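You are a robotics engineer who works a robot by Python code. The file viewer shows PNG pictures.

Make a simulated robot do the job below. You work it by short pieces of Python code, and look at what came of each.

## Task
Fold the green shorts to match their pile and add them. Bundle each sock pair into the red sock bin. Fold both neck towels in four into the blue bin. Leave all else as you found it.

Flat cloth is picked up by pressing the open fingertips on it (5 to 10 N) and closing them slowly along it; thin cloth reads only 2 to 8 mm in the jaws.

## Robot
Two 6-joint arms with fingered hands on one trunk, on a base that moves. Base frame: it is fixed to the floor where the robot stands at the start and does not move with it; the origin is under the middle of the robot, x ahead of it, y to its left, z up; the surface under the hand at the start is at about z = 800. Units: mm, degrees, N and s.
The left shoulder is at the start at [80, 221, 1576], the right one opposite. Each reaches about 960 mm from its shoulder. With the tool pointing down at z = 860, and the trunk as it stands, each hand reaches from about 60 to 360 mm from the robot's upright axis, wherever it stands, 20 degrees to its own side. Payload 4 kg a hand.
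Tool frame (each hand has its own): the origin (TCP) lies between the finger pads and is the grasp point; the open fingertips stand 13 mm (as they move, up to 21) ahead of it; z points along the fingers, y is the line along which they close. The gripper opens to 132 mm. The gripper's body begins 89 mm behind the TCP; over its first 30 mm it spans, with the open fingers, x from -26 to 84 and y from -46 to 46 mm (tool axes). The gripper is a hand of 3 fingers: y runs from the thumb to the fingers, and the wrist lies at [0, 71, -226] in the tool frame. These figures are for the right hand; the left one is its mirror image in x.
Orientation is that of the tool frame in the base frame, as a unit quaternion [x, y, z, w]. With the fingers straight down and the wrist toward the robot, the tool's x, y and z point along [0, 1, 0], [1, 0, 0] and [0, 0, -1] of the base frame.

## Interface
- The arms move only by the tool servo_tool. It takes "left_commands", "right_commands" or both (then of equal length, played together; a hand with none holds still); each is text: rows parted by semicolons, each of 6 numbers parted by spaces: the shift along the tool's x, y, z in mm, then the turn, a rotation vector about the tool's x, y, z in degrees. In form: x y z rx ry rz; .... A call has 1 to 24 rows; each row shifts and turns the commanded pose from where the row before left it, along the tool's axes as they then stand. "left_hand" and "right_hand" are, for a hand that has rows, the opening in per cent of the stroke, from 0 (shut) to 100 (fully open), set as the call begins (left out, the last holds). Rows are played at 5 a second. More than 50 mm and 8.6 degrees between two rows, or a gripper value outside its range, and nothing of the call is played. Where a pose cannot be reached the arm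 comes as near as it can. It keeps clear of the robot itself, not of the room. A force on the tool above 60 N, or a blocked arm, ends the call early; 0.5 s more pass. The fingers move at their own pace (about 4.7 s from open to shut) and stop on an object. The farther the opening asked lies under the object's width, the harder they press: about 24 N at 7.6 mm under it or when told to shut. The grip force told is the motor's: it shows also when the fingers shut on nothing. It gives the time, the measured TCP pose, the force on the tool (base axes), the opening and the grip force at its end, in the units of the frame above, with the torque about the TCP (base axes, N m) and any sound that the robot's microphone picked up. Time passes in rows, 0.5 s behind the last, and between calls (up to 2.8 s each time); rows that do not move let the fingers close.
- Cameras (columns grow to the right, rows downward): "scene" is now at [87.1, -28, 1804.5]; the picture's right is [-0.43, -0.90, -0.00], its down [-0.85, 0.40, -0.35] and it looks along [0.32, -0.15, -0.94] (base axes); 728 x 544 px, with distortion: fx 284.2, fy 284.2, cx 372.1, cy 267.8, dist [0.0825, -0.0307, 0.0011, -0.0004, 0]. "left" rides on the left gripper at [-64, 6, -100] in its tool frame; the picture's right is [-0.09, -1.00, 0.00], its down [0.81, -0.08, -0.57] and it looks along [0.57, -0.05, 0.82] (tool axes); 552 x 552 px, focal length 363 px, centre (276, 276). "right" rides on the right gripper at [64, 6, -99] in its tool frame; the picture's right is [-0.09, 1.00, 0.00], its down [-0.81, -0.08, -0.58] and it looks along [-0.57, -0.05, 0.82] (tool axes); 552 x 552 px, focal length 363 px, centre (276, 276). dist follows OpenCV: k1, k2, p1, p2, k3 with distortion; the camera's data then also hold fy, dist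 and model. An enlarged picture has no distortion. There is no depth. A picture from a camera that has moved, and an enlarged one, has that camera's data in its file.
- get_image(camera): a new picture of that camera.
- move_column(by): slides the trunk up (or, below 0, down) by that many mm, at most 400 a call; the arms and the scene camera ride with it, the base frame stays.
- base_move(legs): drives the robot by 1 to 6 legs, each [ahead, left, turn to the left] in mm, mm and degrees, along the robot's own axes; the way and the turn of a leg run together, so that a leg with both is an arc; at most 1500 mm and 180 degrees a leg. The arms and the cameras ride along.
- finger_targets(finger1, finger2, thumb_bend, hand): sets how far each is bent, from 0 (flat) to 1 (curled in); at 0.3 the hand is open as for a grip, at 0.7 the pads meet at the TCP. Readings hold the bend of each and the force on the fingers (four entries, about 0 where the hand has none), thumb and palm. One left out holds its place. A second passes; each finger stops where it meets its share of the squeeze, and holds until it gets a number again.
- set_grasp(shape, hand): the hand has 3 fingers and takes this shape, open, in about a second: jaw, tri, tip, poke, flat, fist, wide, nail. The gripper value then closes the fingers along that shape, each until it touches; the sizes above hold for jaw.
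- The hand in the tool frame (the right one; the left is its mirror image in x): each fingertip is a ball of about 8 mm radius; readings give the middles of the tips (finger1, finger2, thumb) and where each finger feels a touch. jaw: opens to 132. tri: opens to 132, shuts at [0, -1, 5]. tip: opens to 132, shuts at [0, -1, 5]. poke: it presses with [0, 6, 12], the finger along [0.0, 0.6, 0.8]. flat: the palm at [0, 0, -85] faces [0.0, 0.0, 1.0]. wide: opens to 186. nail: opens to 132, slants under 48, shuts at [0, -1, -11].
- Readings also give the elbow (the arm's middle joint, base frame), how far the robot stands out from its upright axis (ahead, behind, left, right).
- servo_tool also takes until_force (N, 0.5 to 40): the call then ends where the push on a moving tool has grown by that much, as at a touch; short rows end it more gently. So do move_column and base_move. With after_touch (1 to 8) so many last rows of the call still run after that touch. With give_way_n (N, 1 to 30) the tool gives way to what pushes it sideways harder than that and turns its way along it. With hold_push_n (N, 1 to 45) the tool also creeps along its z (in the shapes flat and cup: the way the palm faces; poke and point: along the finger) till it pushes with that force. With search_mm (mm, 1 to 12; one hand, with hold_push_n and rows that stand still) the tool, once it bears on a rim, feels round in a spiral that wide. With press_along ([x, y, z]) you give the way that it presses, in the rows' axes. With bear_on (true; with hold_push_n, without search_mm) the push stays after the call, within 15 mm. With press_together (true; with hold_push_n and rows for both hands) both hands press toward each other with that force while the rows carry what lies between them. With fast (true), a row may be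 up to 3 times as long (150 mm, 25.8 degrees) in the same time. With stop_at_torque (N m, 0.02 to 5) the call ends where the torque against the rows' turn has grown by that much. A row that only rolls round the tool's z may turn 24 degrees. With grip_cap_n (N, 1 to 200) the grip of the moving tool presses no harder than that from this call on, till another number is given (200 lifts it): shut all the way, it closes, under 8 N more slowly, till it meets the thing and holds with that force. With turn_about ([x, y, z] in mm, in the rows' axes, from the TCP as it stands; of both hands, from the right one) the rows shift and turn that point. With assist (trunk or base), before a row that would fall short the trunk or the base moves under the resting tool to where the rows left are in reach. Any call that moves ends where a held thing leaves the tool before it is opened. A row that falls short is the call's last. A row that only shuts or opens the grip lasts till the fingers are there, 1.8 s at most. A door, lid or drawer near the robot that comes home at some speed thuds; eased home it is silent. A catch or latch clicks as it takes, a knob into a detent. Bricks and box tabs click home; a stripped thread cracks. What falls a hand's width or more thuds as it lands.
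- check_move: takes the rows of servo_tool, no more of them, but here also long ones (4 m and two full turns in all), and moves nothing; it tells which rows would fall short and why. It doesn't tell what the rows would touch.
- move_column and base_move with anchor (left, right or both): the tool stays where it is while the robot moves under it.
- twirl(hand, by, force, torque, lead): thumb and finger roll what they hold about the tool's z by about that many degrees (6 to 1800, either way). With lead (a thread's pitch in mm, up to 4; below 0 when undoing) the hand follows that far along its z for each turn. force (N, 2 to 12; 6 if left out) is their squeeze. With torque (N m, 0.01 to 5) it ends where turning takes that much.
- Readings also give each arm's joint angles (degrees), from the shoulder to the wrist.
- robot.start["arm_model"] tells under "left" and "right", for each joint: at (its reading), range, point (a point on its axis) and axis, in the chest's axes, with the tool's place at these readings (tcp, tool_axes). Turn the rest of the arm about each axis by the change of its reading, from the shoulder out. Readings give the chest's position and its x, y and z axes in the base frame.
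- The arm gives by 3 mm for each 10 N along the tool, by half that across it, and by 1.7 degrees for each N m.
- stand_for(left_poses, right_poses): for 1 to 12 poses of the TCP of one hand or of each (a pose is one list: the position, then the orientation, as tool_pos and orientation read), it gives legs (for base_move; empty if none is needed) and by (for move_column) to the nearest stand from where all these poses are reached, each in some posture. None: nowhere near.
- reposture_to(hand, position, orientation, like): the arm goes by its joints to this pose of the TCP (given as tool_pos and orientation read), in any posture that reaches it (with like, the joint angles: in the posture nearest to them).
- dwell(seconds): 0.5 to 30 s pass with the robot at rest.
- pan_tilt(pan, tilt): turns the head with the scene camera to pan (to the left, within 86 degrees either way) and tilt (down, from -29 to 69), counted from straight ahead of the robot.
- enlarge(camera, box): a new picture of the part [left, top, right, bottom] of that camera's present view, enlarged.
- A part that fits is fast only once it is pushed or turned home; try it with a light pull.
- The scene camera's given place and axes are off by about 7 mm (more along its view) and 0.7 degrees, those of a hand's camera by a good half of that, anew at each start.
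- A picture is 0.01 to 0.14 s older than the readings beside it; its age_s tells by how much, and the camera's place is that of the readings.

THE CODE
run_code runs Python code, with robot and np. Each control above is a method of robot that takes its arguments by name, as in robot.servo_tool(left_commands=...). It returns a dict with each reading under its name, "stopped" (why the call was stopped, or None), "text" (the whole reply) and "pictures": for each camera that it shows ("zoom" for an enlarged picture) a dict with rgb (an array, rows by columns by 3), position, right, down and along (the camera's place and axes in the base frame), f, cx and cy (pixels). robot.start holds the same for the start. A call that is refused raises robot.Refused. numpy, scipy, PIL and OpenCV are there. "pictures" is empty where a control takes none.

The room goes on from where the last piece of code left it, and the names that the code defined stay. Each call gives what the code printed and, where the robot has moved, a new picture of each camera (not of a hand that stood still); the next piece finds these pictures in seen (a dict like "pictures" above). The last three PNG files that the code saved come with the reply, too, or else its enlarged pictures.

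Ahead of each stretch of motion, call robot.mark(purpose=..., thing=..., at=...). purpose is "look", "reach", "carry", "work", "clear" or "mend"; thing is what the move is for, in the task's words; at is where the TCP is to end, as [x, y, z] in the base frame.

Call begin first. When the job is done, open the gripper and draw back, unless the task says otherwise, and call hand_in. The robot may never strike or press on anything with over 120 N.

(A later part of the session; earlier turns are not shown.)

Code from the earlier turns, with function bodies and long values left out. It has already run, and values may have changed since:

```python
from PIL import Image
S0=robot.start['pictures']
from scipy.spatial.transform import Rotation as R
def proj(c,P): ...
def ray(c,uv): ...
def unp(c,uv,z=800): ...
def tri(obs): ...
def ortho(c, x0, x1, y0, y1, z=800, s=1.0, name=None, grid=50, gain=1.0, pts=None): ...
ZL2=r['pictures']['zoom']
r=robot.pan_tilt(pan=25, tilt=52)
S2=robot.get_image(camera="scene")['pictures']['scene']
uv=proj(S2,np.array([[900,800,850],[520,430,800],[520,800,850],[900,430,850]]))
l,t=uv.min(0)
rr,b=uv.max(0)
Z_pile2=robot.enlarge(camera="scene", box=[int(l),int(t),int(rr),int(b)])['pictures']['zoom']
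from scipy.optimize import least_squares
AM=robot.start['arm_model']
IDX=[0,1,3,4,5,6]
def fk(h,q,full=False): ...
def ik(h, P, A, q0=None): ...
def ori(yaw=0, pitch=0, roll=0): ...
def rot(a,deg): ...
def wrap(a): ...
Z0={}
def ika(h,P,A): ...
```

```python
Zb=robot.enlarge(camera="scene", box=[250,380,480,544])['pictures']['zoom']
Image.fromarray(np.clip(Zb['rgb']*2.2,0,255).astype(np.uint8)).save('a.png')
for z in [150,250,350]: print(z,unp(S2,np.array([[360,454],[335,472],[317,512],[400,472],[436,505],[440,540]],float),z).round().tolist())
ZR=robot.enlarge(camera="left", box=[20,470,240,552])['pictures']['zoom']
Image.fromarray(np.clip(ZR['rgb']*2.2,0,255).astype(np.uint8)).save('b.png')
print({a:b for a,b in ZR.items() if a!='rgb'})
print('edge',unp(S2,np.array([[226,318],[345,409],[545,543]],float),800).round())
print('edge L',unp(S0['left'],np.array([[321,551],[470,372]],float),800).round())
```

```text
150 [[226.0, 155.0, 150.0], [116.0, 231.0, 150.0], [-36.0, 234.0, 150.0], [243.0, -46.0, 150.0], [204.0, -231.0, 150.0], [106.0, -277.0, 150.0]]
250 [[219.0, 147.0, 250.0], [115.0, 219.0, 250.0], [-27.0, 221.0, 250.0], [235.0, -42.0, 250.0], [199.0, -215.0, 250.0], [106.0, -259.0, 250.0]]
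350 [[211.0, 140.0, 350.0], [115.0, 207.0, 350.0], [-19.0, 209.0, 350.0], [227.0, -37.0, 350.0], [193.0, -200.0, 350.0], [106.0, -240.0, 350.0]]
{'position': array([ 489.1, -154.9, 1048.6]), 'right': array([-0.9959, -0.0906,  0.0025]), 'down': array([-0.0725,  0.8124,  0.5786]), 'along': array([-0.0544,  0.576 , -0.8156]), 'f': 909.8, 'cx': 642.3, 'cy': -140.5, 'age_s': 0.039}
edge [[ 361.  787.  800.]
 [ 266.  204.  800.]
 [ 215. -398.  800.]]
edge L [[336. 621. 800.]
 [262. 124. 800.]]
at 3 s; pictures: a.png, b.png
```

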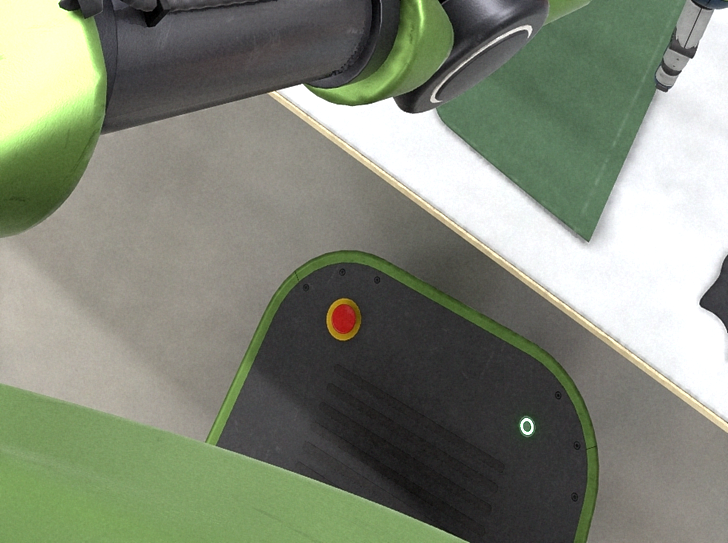

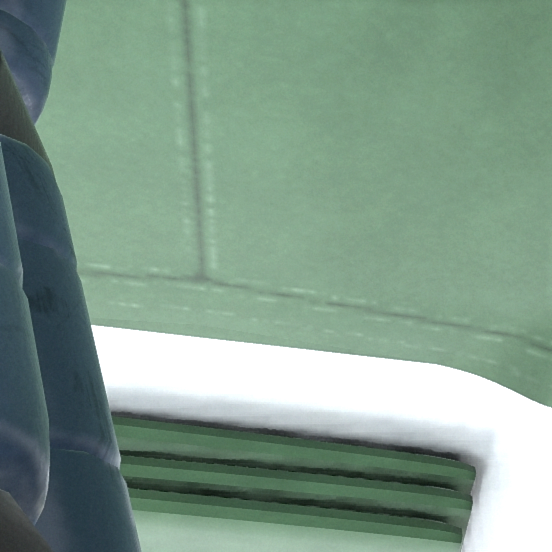

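```python
print(tri([(Z_pile2,(420,481)),(ZR,(465,536))]))
print(tri([(Z_pile2,(431,508)),(ZR,(476,468))]))
print('hem corner',tri([(Zb,(590,242)),(S0['left'],(556,174))]))
print('inner hem', unp(ZL2,np.array([252,77.]),803))
TH=-8.3
RT=rot([0,0,1],TH)
def T2B(p): return np.asarray(p,float)@RT.T
def B2T(p): return np.asarray(p,float)@RT
def camT(c):
    d=dict(c)
    for k in ['position','right','down','along']: d[k]=B2T(c[k])
    return d
def orthoT(c,*a,**k): return ortho(camT(c),*a,**k)
def unpT(c,uv,z=800): return unp(camT(c),np.array(uv,float),z)
orthoT(S2,200,1000,-150,900,z=803,s=1,name='a.png',gain=1.8);
orthoT(S0['left'],200,750,-100,550,z=803,s=1.6,name='b.png',gain=1.5);
orthoT(Z_pile2,400,800,480,850,z=860,s=2,name='c.png',gain=2);
```

```text
(array([531.4642092 , 469.28340832, 846.36423535]), [2.594981046491509, 2.5949810464914975])
(array([530.06872058, 465.42078259, 813.15287002]), [2.509240173300395, 2.5092401733004643])
hem corner (array([286.36595807, -91.64721354, 804.77030272]), [6.360782075364656, 6.36078207536463])
inner hem [ 567.6790092  -127.14404219  803.        ]
at 3 s; pictures: a.png, b.png, c.png
```

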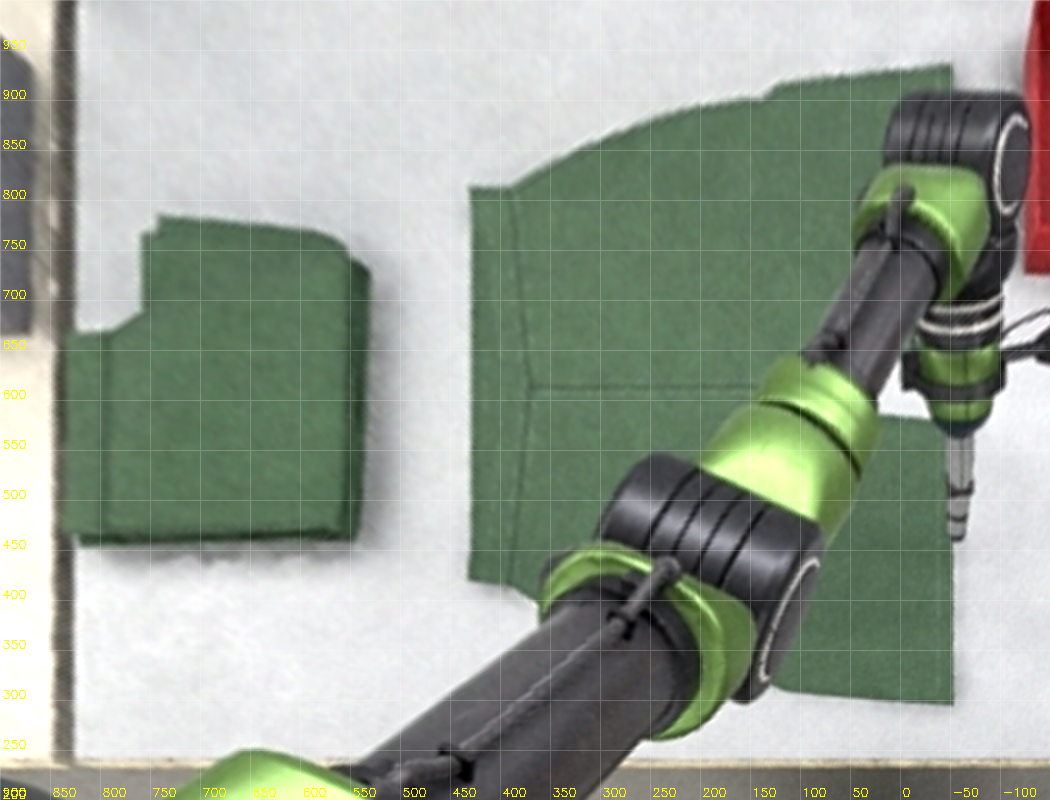

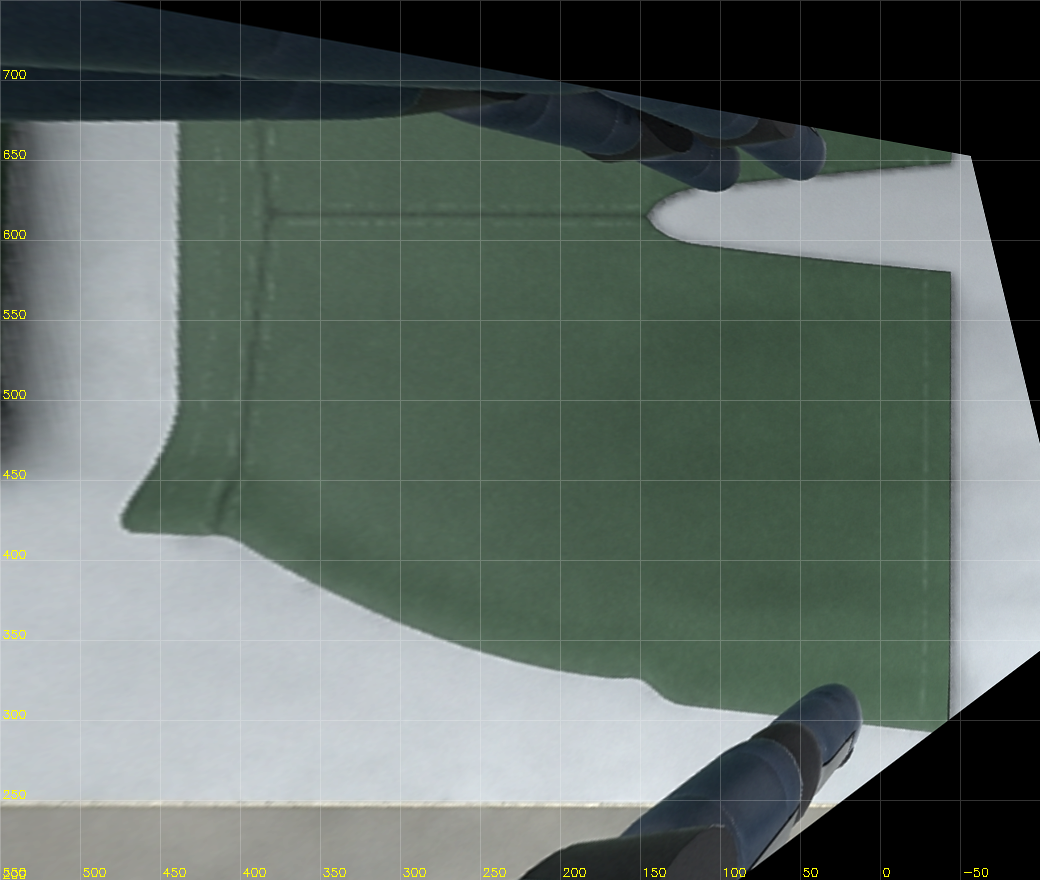

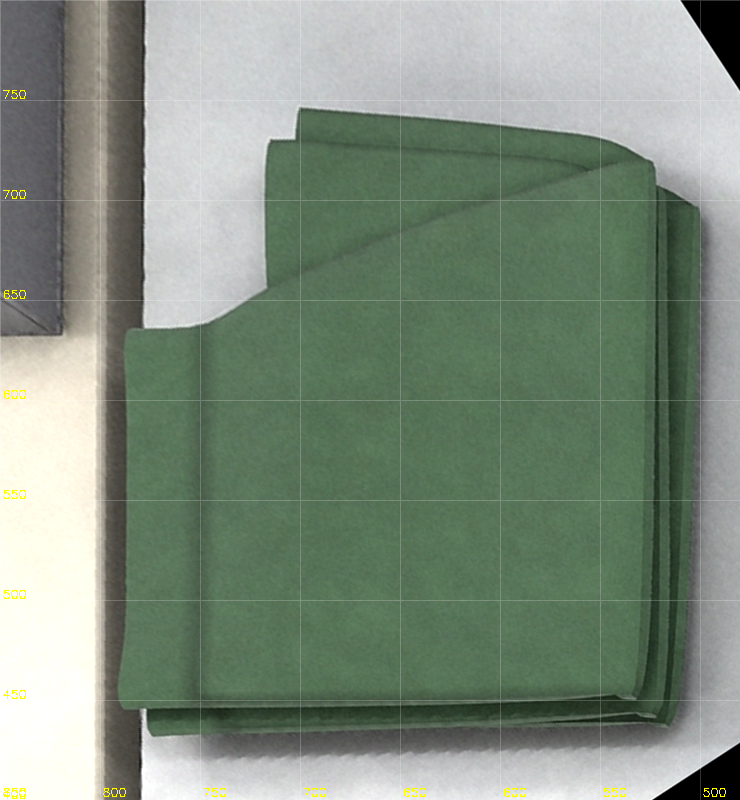

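```python
from scipy.interpolate import PchipInterpolator, CubicSpline
from scipy.spatial.transform import Slerp
ST=dict(r) if 'left_tool_pos' in r else None
def upd(r):
    global ST
    ST={**(ST or {}),**{k:v for k,v in r.items() if k not in('pictures',)}}
    return r
def cur(h):
    return B2T(ST[h+'_tool_pos']), RT.T@R.from_quat(ST[h+'_orientation']).as_matrix()
A0=ori()
def ypr(A):
    e=R.from_matrix(A@A0.T).as_euler('ZYX',degrees=True); return np.array([e[0],-e[1],e[2]])
def pose6(h,near=None):
    p,A=cur(h); e=ypr(A)
    if near is not None: e[0]=near+wrap(e[0]-near)
    return np.r_[p,e]
def chestT():
    return B2T(ST['chest position']), RT.T@np.array(ST['chest axes']).T
def robT():
    x,y,hd=ST['robot x, y, heading']; p=B2T([x,y,0]); return np.array([p[0],p[1],hd-TH])
def show(r=None):
    if r is not None: print('stopped:',r.get('stopped'), '| sound' , [l for l in r['text'].split('\n') if 'sound' in l or 'short' in l or 'heard' in l])
    print('t',ST['t'],'robot',robT().round(1),'cz',ST['chest position'][2])
    for h in['left','right']:
        print(h,pose6(h).round(1),'F',ST[h+'_wrist_force'],'w',ST[h+'_width'],'g',ST[h+'_grip_force'],'q',np.round(ST[h+'_joint angles']).astype(int).tolist())
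def follow(h,path,chest=None,q0=None,verbose=True):
    c,C=chestT() if chest is None else (np.array(chest[:3],float),rot([0,0,1],chest[3] if len(chest)>3 else 0))
    q=np.array(ST[h+'_joint angles'] if q0 is None else q0,float); ms=[]; jump=0
    for i,p in enumerate(path):
        o=ika(h,C.T@(p[:3]-c),C.T@ori(*p[3:6]))
        if not o: ms.append(-99); continue
        qq,m=min(o,key=lambda s:np.abs(s[0]-q).sum())
        if i>0 or q0 is None: jump=max(jump,np.abs(qq-q).max())
        q=qq; ms.append(int(m))
    if verbose: print(h,'margins',ms,'maxjump %.0f'%jump,'end q',q.round().astype(int).tolist())
    return ms,q
def spline(wps,n,ts=None):
    w=np.array([list(p)+[0]*(6-len(p)) for p in wps],float)
    if ts is None:
        d=np.maximum(np.linalg.norm(np.diff(w[:,:3],axis=0),axis=1)/50,np.linalg.norm(np.diff(w[:,3:],axis=0),axis=1)/8.6)+1e-3
        ts=np.r_[0,np.cumsum(d)]
    ts=np.array(ts,float); ts=ts/ts[-1]
    return PchipInterpolator(ts,w)(np.linspace(0,1,n+1))[1:]
def rows_of(h,path,start=None):
    p,A=cur(h) if start is None else (np.array(start[:3]),ori(*start[3:6])); rows=[]
    for w in path:
        An=ori(*w[3:6]); d=A.T@(w[:3]-p); rv=np.degrees(R.from_matrix(A.T@An).as_rotvec())
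        rows.append(np.r_[d,rv]); p,A=w[:3],An
    return np.array(rows)
def txt(rows): return '; '.join(' '.join('%.2f'%x for x in r) for r in rows)
def okrows(rows,k=1): return np.linalg.norm(rows[:,:3],axis=1).max()<=49.5*k and np.linalg.norm(rows[:,3:],axis=1).max()<=8.5*k
def plan(L=None,Rr=None,n=None,ts=None,step=49):
    W={h:[pose6(h,w[0][3])]+list(w) for h,w in(('left',L),('right',Rr)) if w is not None}
    for k in ([n] if n else range(1,200)):
        P={h:spline(w,k,ts) for h,w in W.items()}
        if all(okrows(rows_of(h,p)) and np.linalg.norm(rows_of(h,p)[:,:3],axis=1).max()<=step for h,p in P.items()): return P
    raise Exception('rows too long')
def play(P,lh=None,rh=None,pad=0,**kw):
    n=len(next(iter(P.values()))); i=0
    nch=int(np.ceil((n+pad)/24)); size=int(np.ceil(n/nch))
    while i<n:
        a={}
        for h,p in P.items():
            rows=rows_of(h,p[i:i+size])
            if not okrows(rows,3 if kw.get('fast') else 1):
                rows=np.vstack([rows[:1]/2,rows[:1]/2,rows[1:]])
            if i+size>=n and pad: rows=np.vstack([rows,np.zeros((pad,6))])
            a[h+'_commands']=rows
        m=max(len(v) for v in a.values())
        a={k:txt(np.vstack([v,np.zeros((m-len(v),6))])) for k,v in a.items()}
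        if lh is not None and i==0: a['left_hand']=lh
        if rh is not None and i==0: a['right_hand']=rh
        r=upd(robot.servo_tool(**a,**kw)); i+=size
        if r.get('stopped'): print('STOPPED',r['stopped']); break
    return r
def chk(P):
    for h,p in P.items(): follow(h,p)
    r=robot.check_move(**{h+'_commands':txt(rows_of(h,p)[:24]) for h,p in P.items()}); print(r['text'][:600])
def leg_to(v,u,hd=0):
    p=robT(); d=rot([0,0,1],-p[2])@np.array([v-p[0],u-p[1],0]); th=np.radians(hd-p[2])
    if abs(th)>1e-4:
        V=np.array([[np.sin(th),-(1-np.cos(th))],[1-np.cos(th),np.sin(th)]])/th; d[:2]=np.linalg.solve(V,d[:2])
    return [float(d[0]),float(d[1]),float(np.degrees(th))]
def mark(purpose,thing,at): robot.mark(purpose=purpose,thing=thing,at=[float(x) for x in T2B(np.array(at[:3],float)).round()])
upd(robot.start); ST['t']=3
show(); print(leg_to(60,195))
for cz in [1450,1400,1350]:
    ch=[60,195,cz]
    pr=spline([[338,-17,810,-160],[260,-17,950,-160],[330,-17,1040,-160],[480,-17,1050,-160],[640,-17,950,-160],[760,-17,825,-160]],20)
    pl=spline([[463,413,810,160],[350,413,890,160],[390,413,940,160],[480,413,945,160],[560,413,890,160],[630,413,825,160]],20)
    print(cz); follow('right',pr,ch,[0,0,0,100,-20,-60,-140]); follow('left',pl,ch,[0,0,0,100,20,-60,140])
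```

```text
t 3 robot [5.4 4.  8.3] cz 1575.6
left [ 4.905e+02 -2.000e+01  9.493e+02  8.100e+00 -1.000e-01  1.000e-01] F [0.0, 0.0, 0.0] w 131.9 g 0.0 q [-33, 33, 0, 46, 22, -112, 35]
right [ 4.849e+02 -5.076e+02  9.613e+02  8.300e+00 -1.000e-01  1.000e-01] F [0.0, 0.0, 0.0] w 131.9 g 0.0 q [42, 24, 0, 62, -28, -115, -47]
[68.36121579165673, 186.69125717253408, -8.3]
1450
right margins [-62, -59, -56, -55, -58, -62, -64, -66, -67, -68, -69, -69, -70, -70, -70, -70, -70, -70, -71, -71] maxjump 18 end q [-178, -77, 0, 48, -59, -16, 41]
left margins [23, 24, 24, 20, 17, 14, 11, 10, 12, 14, 15, 14, 14, 15, 15, 16, 17, 18, 19, 20] maxjump 6 end q [2, 7, 0, 84, 18, -54, 152]
1400
right margins [11, 4, -1, -7, -12, -16, -15, -11, -6, 0, 5, 7, 8, 9, 10, 12, 13, 15, 17, 19] maxjump 13 end q [2, 29, 0, 60, 17, -52, 152]
left margins [20, 20, 16, 12, 9, 6, 4, 3, 5, 7, 11, 12, 12, 12, 13, 14, 14, 15, 16, 17] maxjump 6 end q [2, 7, 0, 92, 16, -62, 155]
1350
right margins [3, -3, -9, -15, -20, -22, -20, -16, -10, -3, 0, 4, 6, 7, 9, 10, 11, 13, 14, 16] maxjump 17 end q [2, 29, 0, 69, 16, -61, 155]
left margins [17, 12, 8, 4, 1, 0, -2, -3, -1, 2, 5, 9, 9, 10, 11, 11, 12, 13, 14, 14] maxjump 6 end q [2, 8, 0, 99, 15, -70, 157]
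at 3 s; pictures: none, as the robot has not moved
```

```python
np.set_printoptions(suppress=True,linewidth=200)
def bestfollow(h,path,chest,verbose=True):
    c=np.array(chest[:3],float); C=rot([0,0,1],chest[3] if len(chest)>3 else 0)
    o=ika(h,C.T@(path[0][:3]-c),C.T@ori(*path[0][3:6]))
    o=[s for s in o if s[0][5]<=0 and abs(s[0][0])<120]
    if not o: print(h,'unreachable'); return [-99],None
    q=max(o,key=lambda s:s[1])[0]
    return follow(h,path,chest,q,verbose)
for rv,cz in [(55,1480),(55,1450),(40,1450),(40,1420)]:
    ch=[rv,195,cz]; print(ch)
    pr=spline([[338,-17,810,-160],[307,-17,902,-160],[307,-17,988,-160],[328,-17,1052,-160],[480,-17,1060,-160],[640,-17,950,-160],[755,-17,825,-160]],20)
    pl=spline([[463,413,810,160],[402,413,908,160],[390,413,944,160],[480,413,945,160],[560,413,890,160],[630,413,825,160]],20)
    bestfollow('right',pr,ch); bestfollow('left',pl,ch)
ch=[50,195,1576]
pr=spline([[451,-380,961,0,0,0],[400,-220,960,-60,0,0],[338,-17,990,-160,0,0]],22)
pl=spline([[527,101,949,0,0,0],[500,230,960,60,0,0],[463,413,990,160,0,0]],22)
follow('right',pr,ch,ST['right_joint angles']); follow('left',pl,ch,ST['left_joint angles']);
```

```text
[55, 195, 1480]
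right margins [26, 20, 13, 6, 0, -5, -5, -2, 2, 8, 10, 10, 11, 12, 14, 15, 17, 19, 22, 18] maxjump 20 end q [2, 35, 0, 37, 24, -36, 143]
left margins [24, 23, 22, 21, 21, 19, 15, 16, 17, 17, 16, 16, 16, 17, 17, 18, 19, 19, 21, 22] maxjump 6 end q [2, 9, 0, 77, 19, -49, 150]
[55, 195, 1450]
right margins [21, 14, 8, 1, -4, -9, -9, -5, 0, 5, 8, 9, 10, 11, 13, 14, 15, 17, 20, 24] maxjump 16 end q [2, 31, 0, 48, 20, -43, 148]
left margins [22, 21, 20, 20, 18, 14, 11, 11, 14, 15, 14, 14, 14, 15, 16, 16, 17, 18, 19, 20] maxjump 6 end q [2, 8, 0, 83, 18, -54, 152]
[40, 195, 1450]
right margins [22, 15, 9, 2, -3, -8, -7, -4, 1, 8, 8, 9, 10, 11, 13, 14, 16, 18, 20, 22] maxjump 18 end q [2, 36, 0, 41, 22, -40, 146]
left margins [21, 20, 20, 19, 18, 15, 12, 13, 15, 15, 14, 14, 14, 15, 16, 16, 17, 18, 19, 20] maxjump 6 end q [2, 10, 0, 80, 18, -53, 152]
[40, 195, 1420]
right margins [17, 10, 4, -1, -7, -12, -11, -7, -1, 5, 7, 8, 9, 10, 11, 13, 14, 16, 18, 22] maxjump 15 end q [2, 33, 0, 50, 19, -47, 150]
left margins [19, 19, 18, 17, 15, 11, 8, 9, 12, 13, 13, 13, 13, 13, 14, 15, 15, 16, 17, 18] maxjump 6 end q [2, 10, 0, 85, 17, -58, 153]
right margins [-3, -7, -11, -13, -15, -16, -16, -15, -13, -10, -7, -3, 0, 5, 11, 17, 24, 27, 25, 23, 21, 20] maxjump 15 end q [7, -37, 0, 127, 21, -55, 146]
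left margins [3, 3, 4, 5, 7, 9, 11, 14, 17, 19, 22, 25, 28, 32, 35, 38, 39, 37, 36, 32, 26, 19] maxjump 7 end q [4, -17, 0, 115, 17, -61, 153]
at 3 s; pictures: none, as the robot has not moved
```

```python
mark("reach","green shorts",[463,413,900])
r=upd(robot.base_move(legs=[leg_to(10,195,0)]))
r=upd(robot.pan_tilt(pan=0,tilt=60)); show(r)
P=plan(L=[[480,260,945,70,5,0],[463,413,960,160,0,0]],Rr=[[380,-200,935,-70,12,0],[338,-17,960,-160,0,0]],ts=[0,1,2.25])
print(len(P['left'])); chk(P)
```

```text
stopped: None | sound []
t 6.7 robot [  4.5 189.    0.2] cz 1575.6
left [487.  100.5 949.3  -0.1  -0.2   0.1] F [0.3, -0.1, -0.1] w 131.9 g 0.1 q [-33, 33, 0, 45, 22, -112, 36]
right [ 410.9 -381.3  961.3    0.    -0.1    0.1] F [-0.4, -0.2, -0.2] w 131.9 g 0.0 q [42, 24, 0, 62, -28, -115, -47]
21
left margins [3, 4, 5, 7, 9, 12, 14, 17, 19, 22, 25, 28, 31, 34, 38, 41, 44, 41, 35, 28, 21] maxjump 7 end q [5, -11, 0, 104, 19, -58, 151]
right margins [-2, -4, -6, -6, -6, -5, -3, -1, 0, 3, 7, 11, 15, 19, 24, 29, 35, 34, 32, 30, 22] maxjump 13 end q [4, -30, 0, 118, 19, -52, 150]
right hand would fall short: row 1, 2, 3, 4, 5, 6, 7, 8, 9, 10, 11, 12, 13, 14, 15, 16, 17, 18, 19, 20, 21 (row 1: joint 5 at its end (1 is at the shoulder); short by 21.0 mm and 7.0 degrees; another posture of the arm reaches the last pose; with assist the robot looks for a place from which the rows are in reach)
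left fingertips at the last pose, as now bent (base frame): [[458.0, 388.0, 956.0], [446.0, 367.0, 956.0], [583.0, 307.0, 957.0]]
right fingertips at the last pose, as now bent (base frame): [[262.0, -92.0, 956.0], [257.0, -68.0, 956.0], [405.0, -50.0, 957.0]]
at 7 s; pictures: scene, right, left
```

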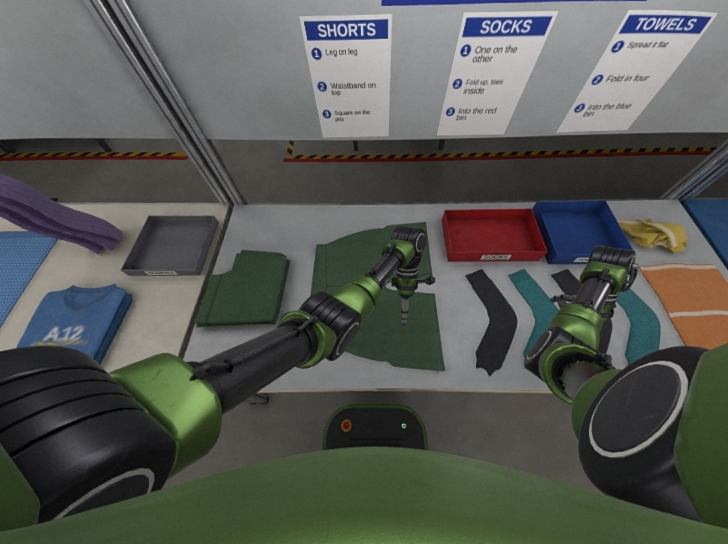

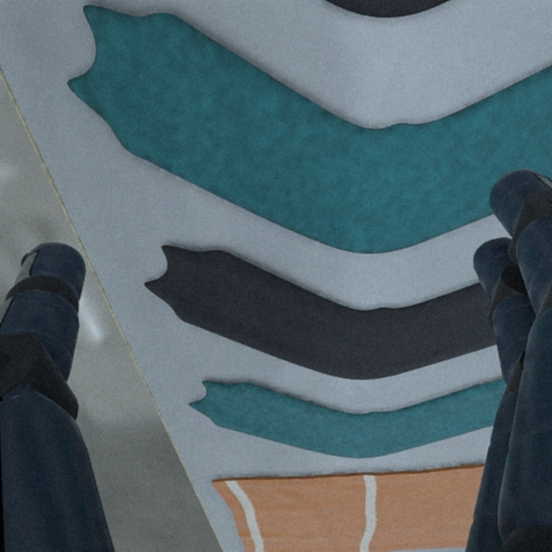

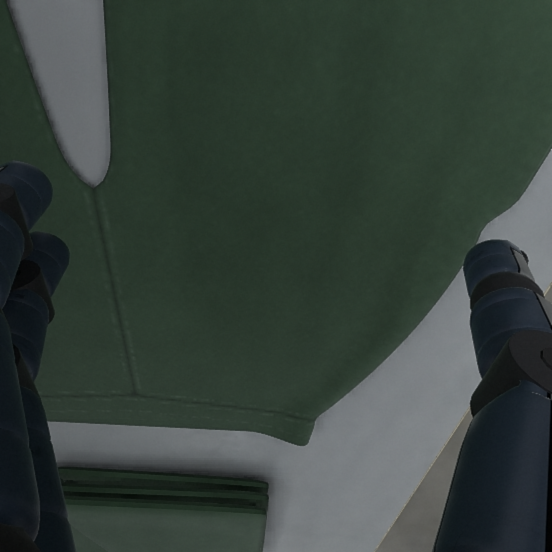

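```python
S3=seen['scene']; L3=seen['left']; R3=seen['right']
Zb=robot.enlarge(camera="scene", box=[200,360,460,470])['pictures']['zoom']
Image.fromarray(np.clip(Zb['rgb']*2.2,0,255).astype(np.uint8)).save('a.png')
print(unpT(S3,[258,398],30))
orthoT(S3,200,1000,-1150,900,z=803,s=0.7,name='b.png',gain=1.8);
orthoT(L3,200,750,-100,850,z=803,s=1.2,name='c.png',gain=1.5);
for w in ([385,-230,930,-55,20,0],[400,-240,925,-55,18,0]):
    P=plan(L=[[490,240,945,55,5,0],[463,413,960,160,0,0]],Rr=[w,[338,-17,960,-160,0,0]],ts=[0,1,2.8])
    print(len(P['left'])); chk(P)
```

```text
[291.4135271  831.62212991  30.        ]
23
left margins [3, 4, 5, 6, 8, 10, 12, 14, 16, 19, 21, 24, 27, 29, 32, 35, 38, 41, 44, 41, 35, 28, 21] maxjump 7 end q [5, -11, 0, 104, 19, -58, 151]
right margins [-1, -2, -2, -1, 0, 2, 3, 5, 6, 8, 10, 13, 15, 18, 21, 25, 28, 32, 36, 34, 32, 30, 22] maxjump 10 end q [4, -30, 0, 118, 19, -52, 150]
right hand would fall short: row 1, 2, 3, 4, 5, 6, 7, 8, 9, 10, 11, 12, 13, 14, 15, 16, 17, 18, 19, 20, 21, 22, 23 (row 1: joint 5 at its end (1 is at the shoulder); short by 19.0 mm and 7.0 degrees; another posture of the arm reaches the last pose; with assist the robot looks for a place from which the rows are in reach)
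left fingertips at the last pose, as now bent (base frame): [[457.0, 389.0, 956.0], [446.0, 367.0, 956.0], [583.0, 307.0, 957.0]]
right fingertips at the last pose, as now bent (base frame): [[262.0, -91.0, 956.0], [257.0, -68.0, 956.0], [405.0, -50.0, 957.0]]
22
left margins [3, 4, 5, 6, 8, 10, 12, 15, 17, 20, 23, 25, 28, 31, 34, 37, 40, 44, 41, 35, 28, 21] maxjump 7 end q [5, -11, 0, 104, 19, -58, 151]
right margins [-1, -2, -1, -1, 0, 2, 3, 5, 6, 8, 11, 13, 16, 20, 23, 27, 31, 36, 36, 33, 31, 22] maxjump 12 end q [4, -30, 0, 118, 19, -52, 150]
right hand would fall short: row 1, 2, 3, 4, 5, 6, 7, 8, 9, 10, 11, 12, 13, 14, 15, 16, 17, 18, 19, 20, 21, 22 (row 1: joint 5 at its end (1 is at the shoulder); short by 18.0 mm and 7.0 degrees; another posture of the arm reaches the last pose; with assist the robot looks for a place from which the rows are in reach)
left fingertips at the last pose, as now bent (base frame): [[457.0, 388.0, 956.0], [446.0, 367.0, 956.0], [583.0, 307.0, 957.0]]
right fingertips at the last pose, as now bent (base frame): [[261.0, -91.0, 956.0], [256.0, -68.0, 956.0], [405.0, -49.0, 957.0]]
at 7 s; pictures: scene, a.png, b.png, c.png
```

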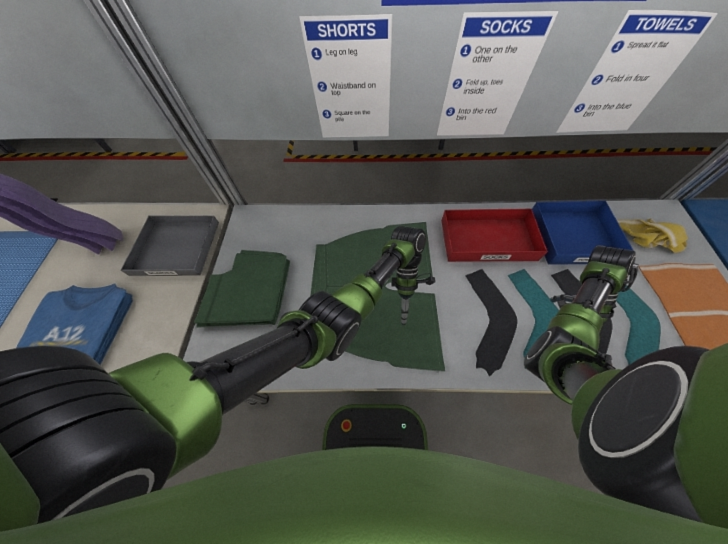

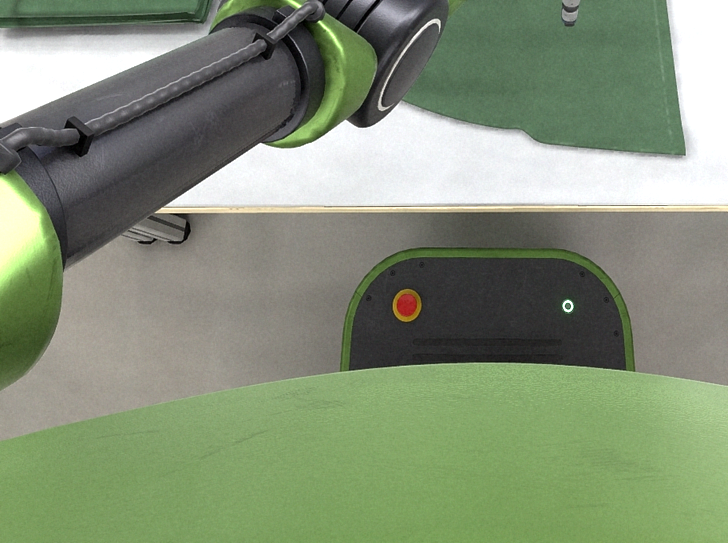

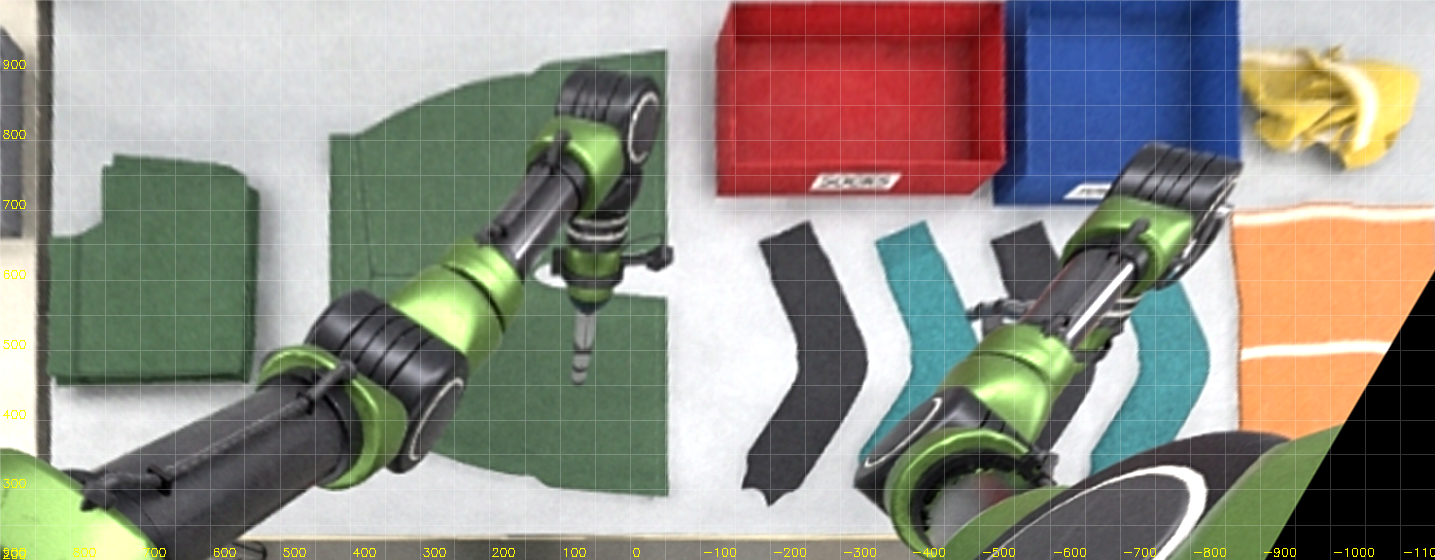

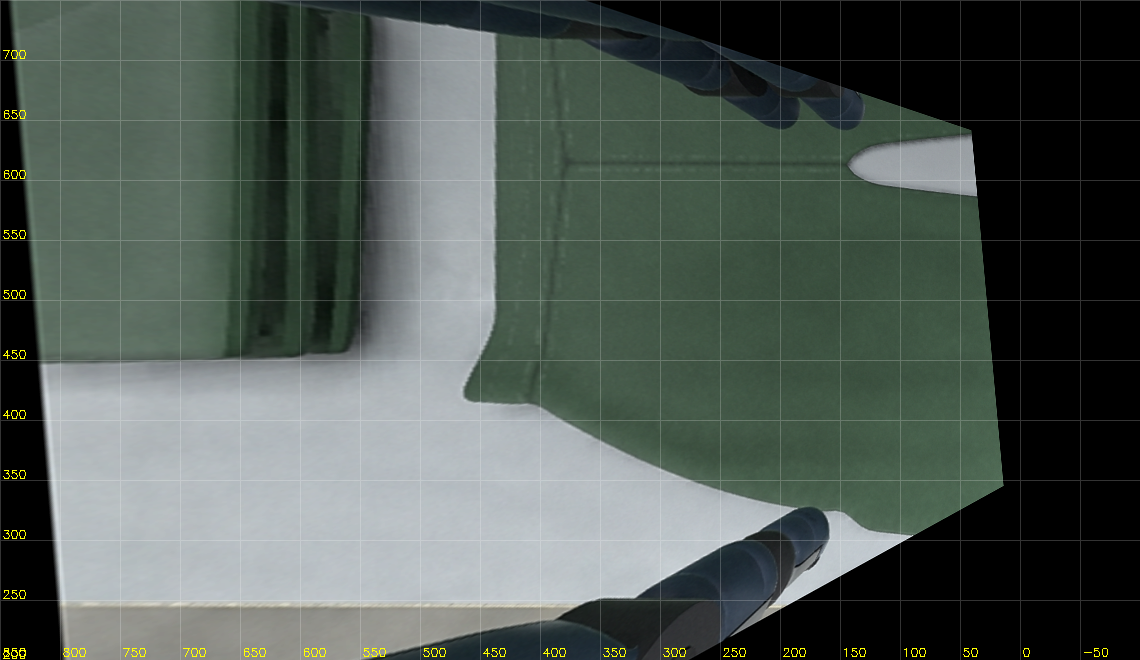

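```python
P=plan(L=[[487,130,948,8,2,0],[485,260,945,60,5,0],[463,413,960,160,0,0]],Rr=[[412,-358,950,-6,13,0],[400,-240,935,-60,18,0],[338,-17,960,-160,0,0]],ts=[0,2.2,9,23])
print(len(P['left'])); chk(P)
```

```text
26
left margins [3, 3, 3, 3, 4, 6, 8, 10, 12, 15, 17, 20, 22, 25, 27, 30, 32, 35, 38, 40, 43, 44, 38, 33, 27, 21] maxjump 6 end q [5, -11, 0, 104, 19, -58, 151]
right margins [2, 3, 3, 2, 1, 1, 1, 1, 2, 3, 5, 7, 9, 11, 14, 16, 19, 23, 26, 30, 34, 36, 34, 32, 30, 22] maxjump 11 end q [4, -30, 0, 118, 19, -52, 150]
every row is in reach
left fingertips at the last pose, as now bent (base frame): [[471.0, 388.0, 954.0], [455.0, 370.0, 954.0], [576.0, 283.0, 951.0]]
right fingertips at the last pose, as now bent (base frame): [[275.0, -134.0, 955.0], [265.0, -112.0, 955.0], [407.0, -63.0, 945.0]]
at 7 s; pictures: scene
```

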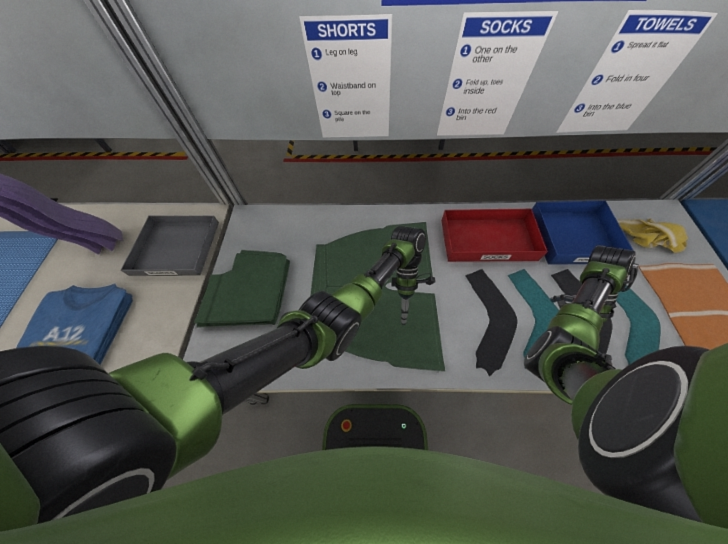

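```python
P=plan(L=[[487,130,948,8,2,0],[485,260,945,60,5,0],[463,413,925,160,0,0]],Rr=[[412,-358,950,-6,13,0],[400,-240,935,-60,18,0],[338,-17,925,-160,0,0]],ts=[0,2.2,9,23])
mark("reach","green shorts, near corners",[463,413,865])
r=play(P,lh=44,rh=44); show(r)
r=upd(robot.move_column(by=-60)); show(r)
print(ST['left_fingertips'],ST['right_fingertips'],ST['stands out'])
```

```text
stopped: None | sound []
t 13.9 robot [  4.5 189.    0.2] cz 1575.6
left [462.8 413.5 925.8 159.9  -0.2   0.1] F [0.2, -0.4, -0.2] w 57.0 g 0.1 q [5, -10, 0, 99, 20, -52, 148]
right [ 336.9  -16.8  923.5 -160.1   -0.1    0.3] F [-0.3, -0.3, -0.7] w 57.6 g 0.1 q [3, -29, 0, 112, 20, -47, 148]
stopped: None | sound []
t 15.1 robot [  4.5 189.    0.2] cz 1515.7
left [463.  413.7 866.4 159.9  -0.2   0.1] F [0.0, -0.3, 0.7] w 57.0 g 0.0 q [5, -10, 0, 99, 20, -53, 148]
right [ 336.9  -16.7  865.  -160.    -0.1    0.3] F [-0.1, -0.2, -0.2] w 57.6 g 0.1 q [3, -29, 0, 112, 20, -47, 148]
[[-12.6, 36.5, 6.5], [11.8, 37.6, 6.9], [-0.2, -38.0, 4.9]] [[12.7, 37.6, 5.0], [-12.1, 37.1, 4.9], [0.2, -38.6, 3.7]] [530.0, 290.0, 310.0, 300.0]
at 15 s; pictures: scene, right, left
```

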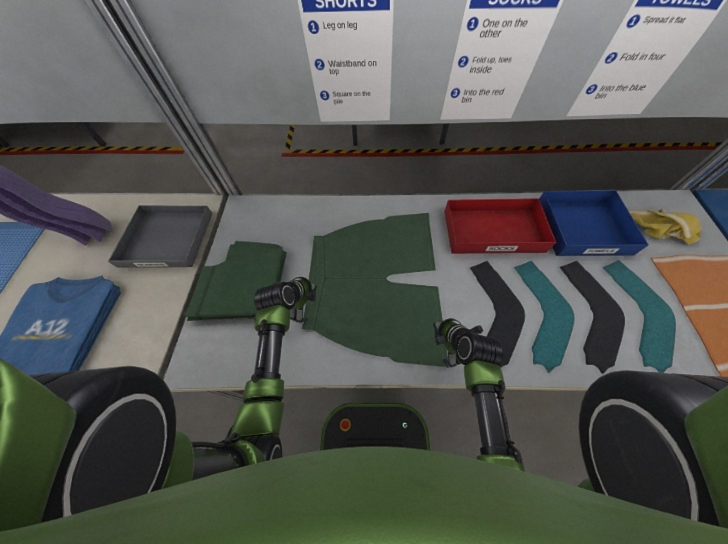

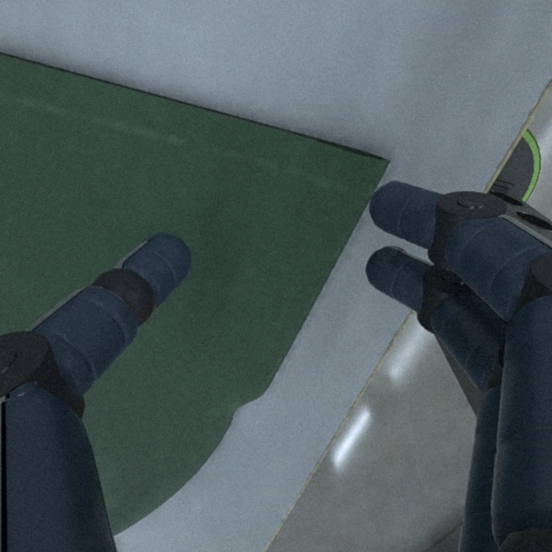

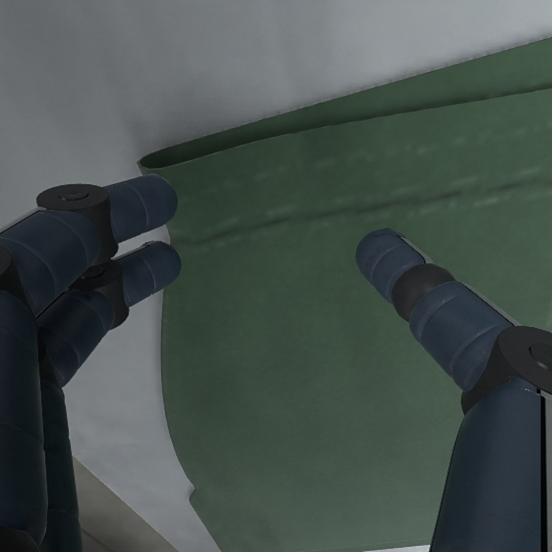

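```python
def tips(h):
    p,A=cur(h); return p+np.array(ST[h+'_fingertips'])@A.T
S4=seen['scene']; L4=seen['left']; R4=seen['right']
a=orthoT(L4,350,600,280,520,z=805,s=2.5,gain=1.5,pts=tips('left'))
b=orthoT(R4,230,480,-120,120,z=803,s=2.5,gain=1.5,pts=tips('right'))
Image.fromarray(np.hstack([a,b])).save('a.png')
def zoomT(cam,c,v0,v1,u0,u1,z=800):
    uv=proj(camT(c),np.array([[v0,u0,z],[v0,u1,z],[v1,u0,z],[v1,u1,z]],float))
    H,W=c['rgb'].shape[:2]
    l,t=np.maximum(uv.min(0),0); rr,b=np.minimum(uv.max(0),[W,H])
    return robot.enlarge(camera=cam, box=[int(l),int(t),int(rr),int(b)])['pictures']['zoom']
Zs=zoomT('scene',S4,250,750,-880,-80)
orthoT(Zs,220,780,-900,-80,z=803,s=1.5,name='b.png',gain=1.8);
Zsh=zoomT('scene',S4,250,980,-100,850)
orthoT(Zsh,220,980,-100,880,z=803,s=1.2,name='c.png',gain=1.8);
print(tips('left').round(),tips('right').round())
```

```text
[[433. 438. 860.]
 [424. 415. 859.]
 [499. 401. 862.]] [[306. -42. 860.]
 [298. -18. 860.]
 [373.  -4. 861.]]
at 15 s; pictures: a.png, b.png, c.png
```

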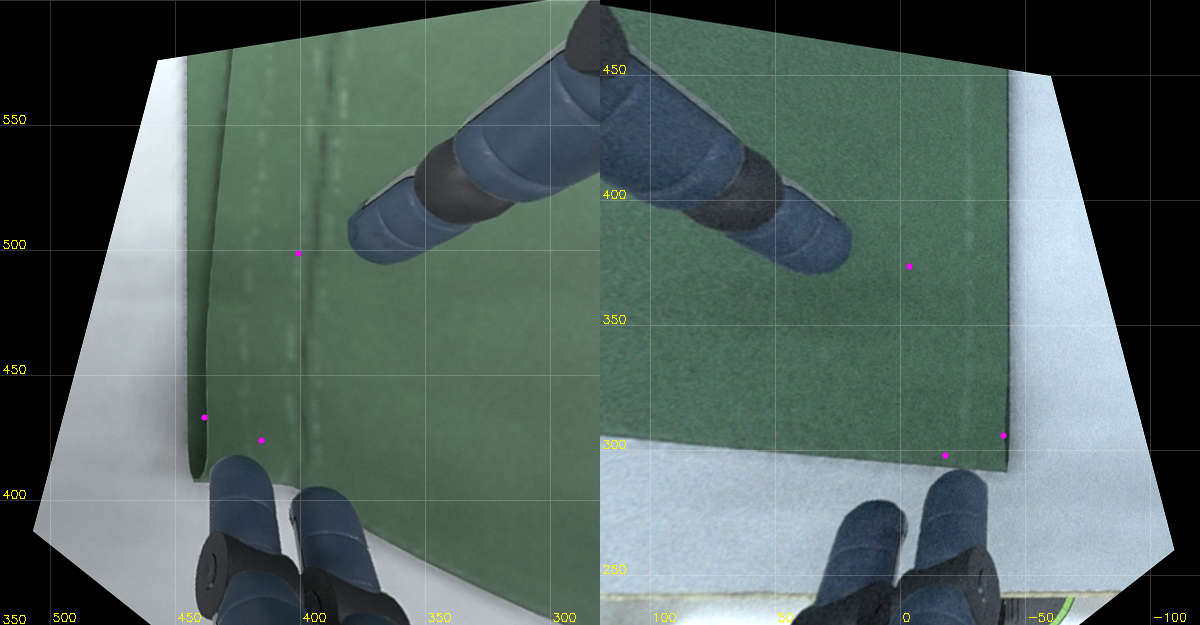

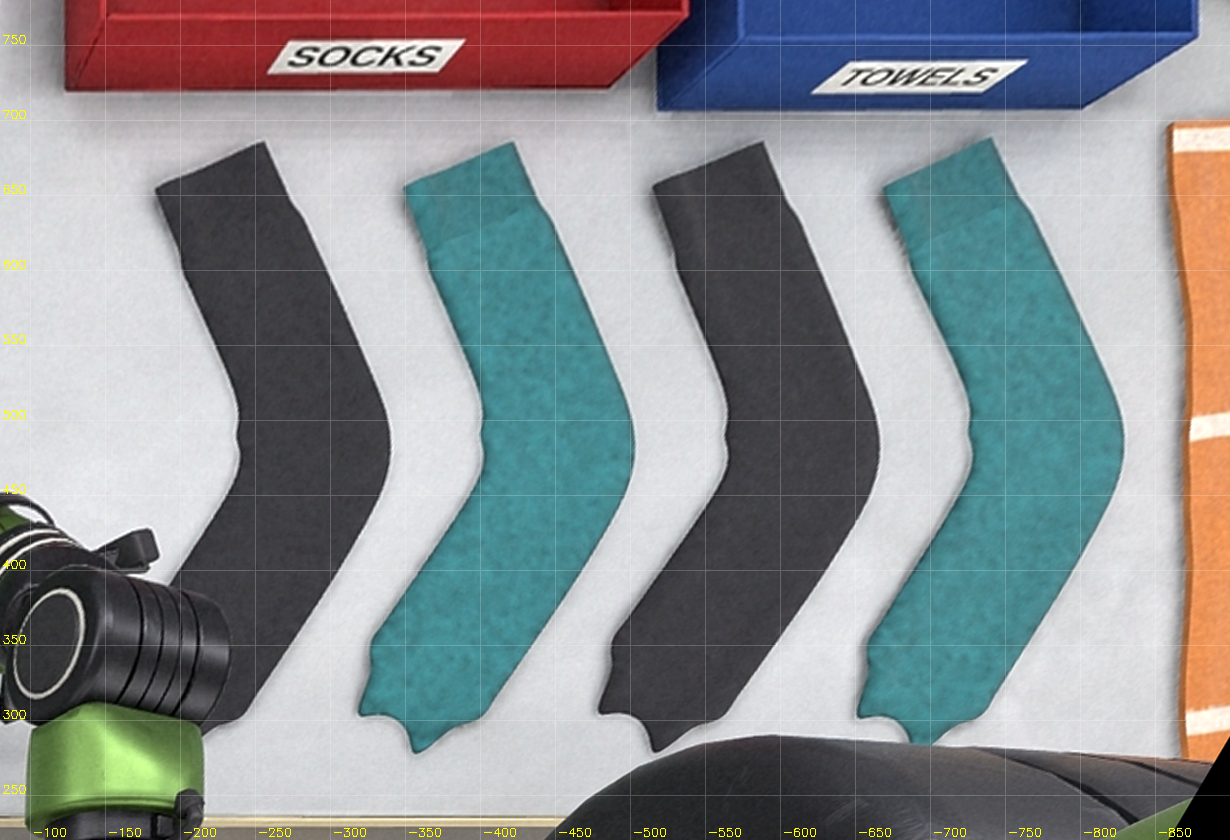

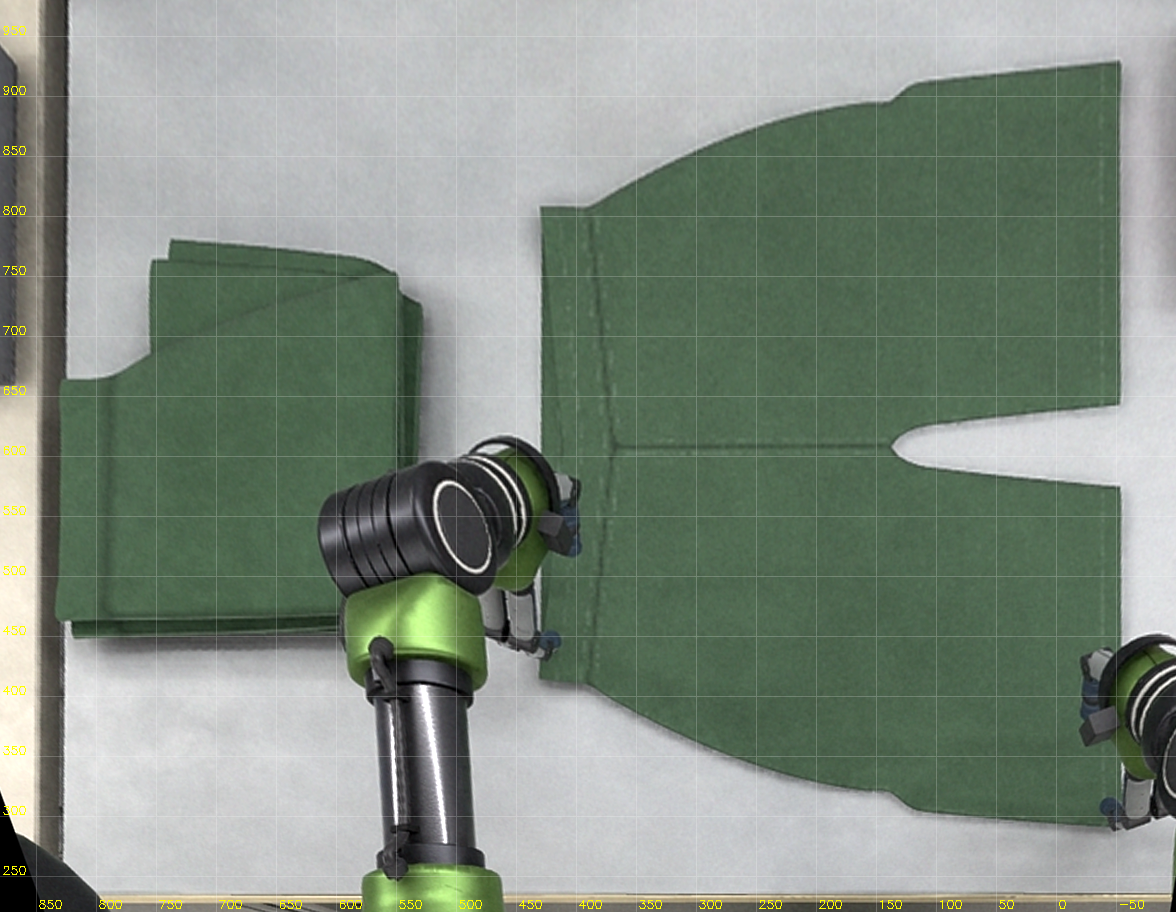

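```python
def zeros(n): return txt(np.zeros((n,6)))
mark("reach","green shorts, near corners",[454,399,814])
P=plan(L=[[454,399,840,160,0,0],[454,399,821,160,0,0]],Rr=[[337,-3,840,-160,0,0],[337,-3,820,-160,0,0]],n=4)
r=play(P); show(r)
r=upd(robot.servo_tool(left_commands=zeros(6),right_commands=zeros(6),hold_push_n=7)); show(r); print(r['text'])
```

```text
stopped: None | sound []
t 16.5 robot [  4.5 189.    0.2] cz 1515.9
left [453.5 398.6 819.9 159.9   0.1   0.1] F [-0.2, 0.4, 0.4] w 57.1 g 0.1 q [2, -10, 0, 91, 20, -44, 148]
right [ 337.3   -3.3  818.9 -160.    -0.1   -0.2] F [-0.6, 0.1, -0.3] w 57.6 g 0.0 q [0, -27, 0, 103, 20, -39, 149]
stopped: None | sound []
t 18.0 robot [  4.5 189.    0.2] cz 1516.0
left [453.3 398.8 816.  159.9   0.2   0. ] F [0.2, -0.6, 5.4] w 58.2 g 0.0 q [2, -10, 0, 90, 20, -44, 148]
right [ 337.    -3.4  815.5 -160.    -0.2   -0.1] F [-1.2, -0.2, 8.2] w 58.0 g 0.0 q [0, -27, 0, 102, 20, -38, 149]
t: 18.0
left_tool_pos: [506.1, 329.2, 816.0]
left_orientation: [-0.512, 0.859, 0.001, -0.001]
left_wrist_force: [0.2, -0.6, 5.4]
left_mean force: [-0.15, -0.1, 4.21]
left_ft_torque: [0.07, 0.14, 0.02]
left_width: 58.2
left_grip_force: 0.0
left_shape: jaw
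left_bend: [0.52, 0.52, 0.52]
left_finger forces: [0.1, 0.0, 0.0, 0.0, 0.0, 0.0]
left_fingertips: [[-11.9, 37.1, 4.9], [12.3, 37.0, 5.3], [0.1, -37.2, 4.3]]
left_joint angles: [2.1, -9.9, 0.0, 89.7, 20.3, -43.9, 147.7]
left_elbow: [116.0, 398.0, 1140.0]
right_tool_pos: [333.0, -52.0, 815.5]
right_orientation: [0.775, -0.631, 0.0, -0.002]
right_wrist_force: [-1.2, -0.2, 8.2]
right_mean force: [-0.83, -0.02, 5.01]
right_ft_torque: [0.02, 0.03, 0.01]
right_width: 58.0
right_grip_force: 0.0
right_shape: jaw
right_bend: [0.52, 0.52, 0.52]
right_finger forces: [0.1, 0.0, 0.1, 0.0, 0.0, 0.0]
right_fingertips: [[12.7, 37.6, 5.0], [-12.1, 37.1, 4.9], [0.2, -38.6, 3.7]]
right_joint angles: [-0.5, -26.9, 0.0, 102.2, 20.3, -38.5, 148.8]
right_elbow: [-55.0, -23.0, 1165.0]
left joints allow a turn about the tool's z of: [140.0, -10.0]
right joints allow a turn about the tool's z of: [10.0, -130.0]
trunk travel left (down, up): [-768.0, 72.0]
robot x, y, heading: [31.7, 186.4, -8.1]
stands out: [520.0, 290.0, 300.0, 290.0]
chest position: [32.4, 188.5, 1516.0]
chest axes: [[0.9894, -0.1451, -0.0001], [0.1451, 0.9894, 0.0], [0.0001, 0.0, 1.0]]
head pan, tilt: [-0.1, 60.1]
at 18 s; pictures: scene, right, left
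```

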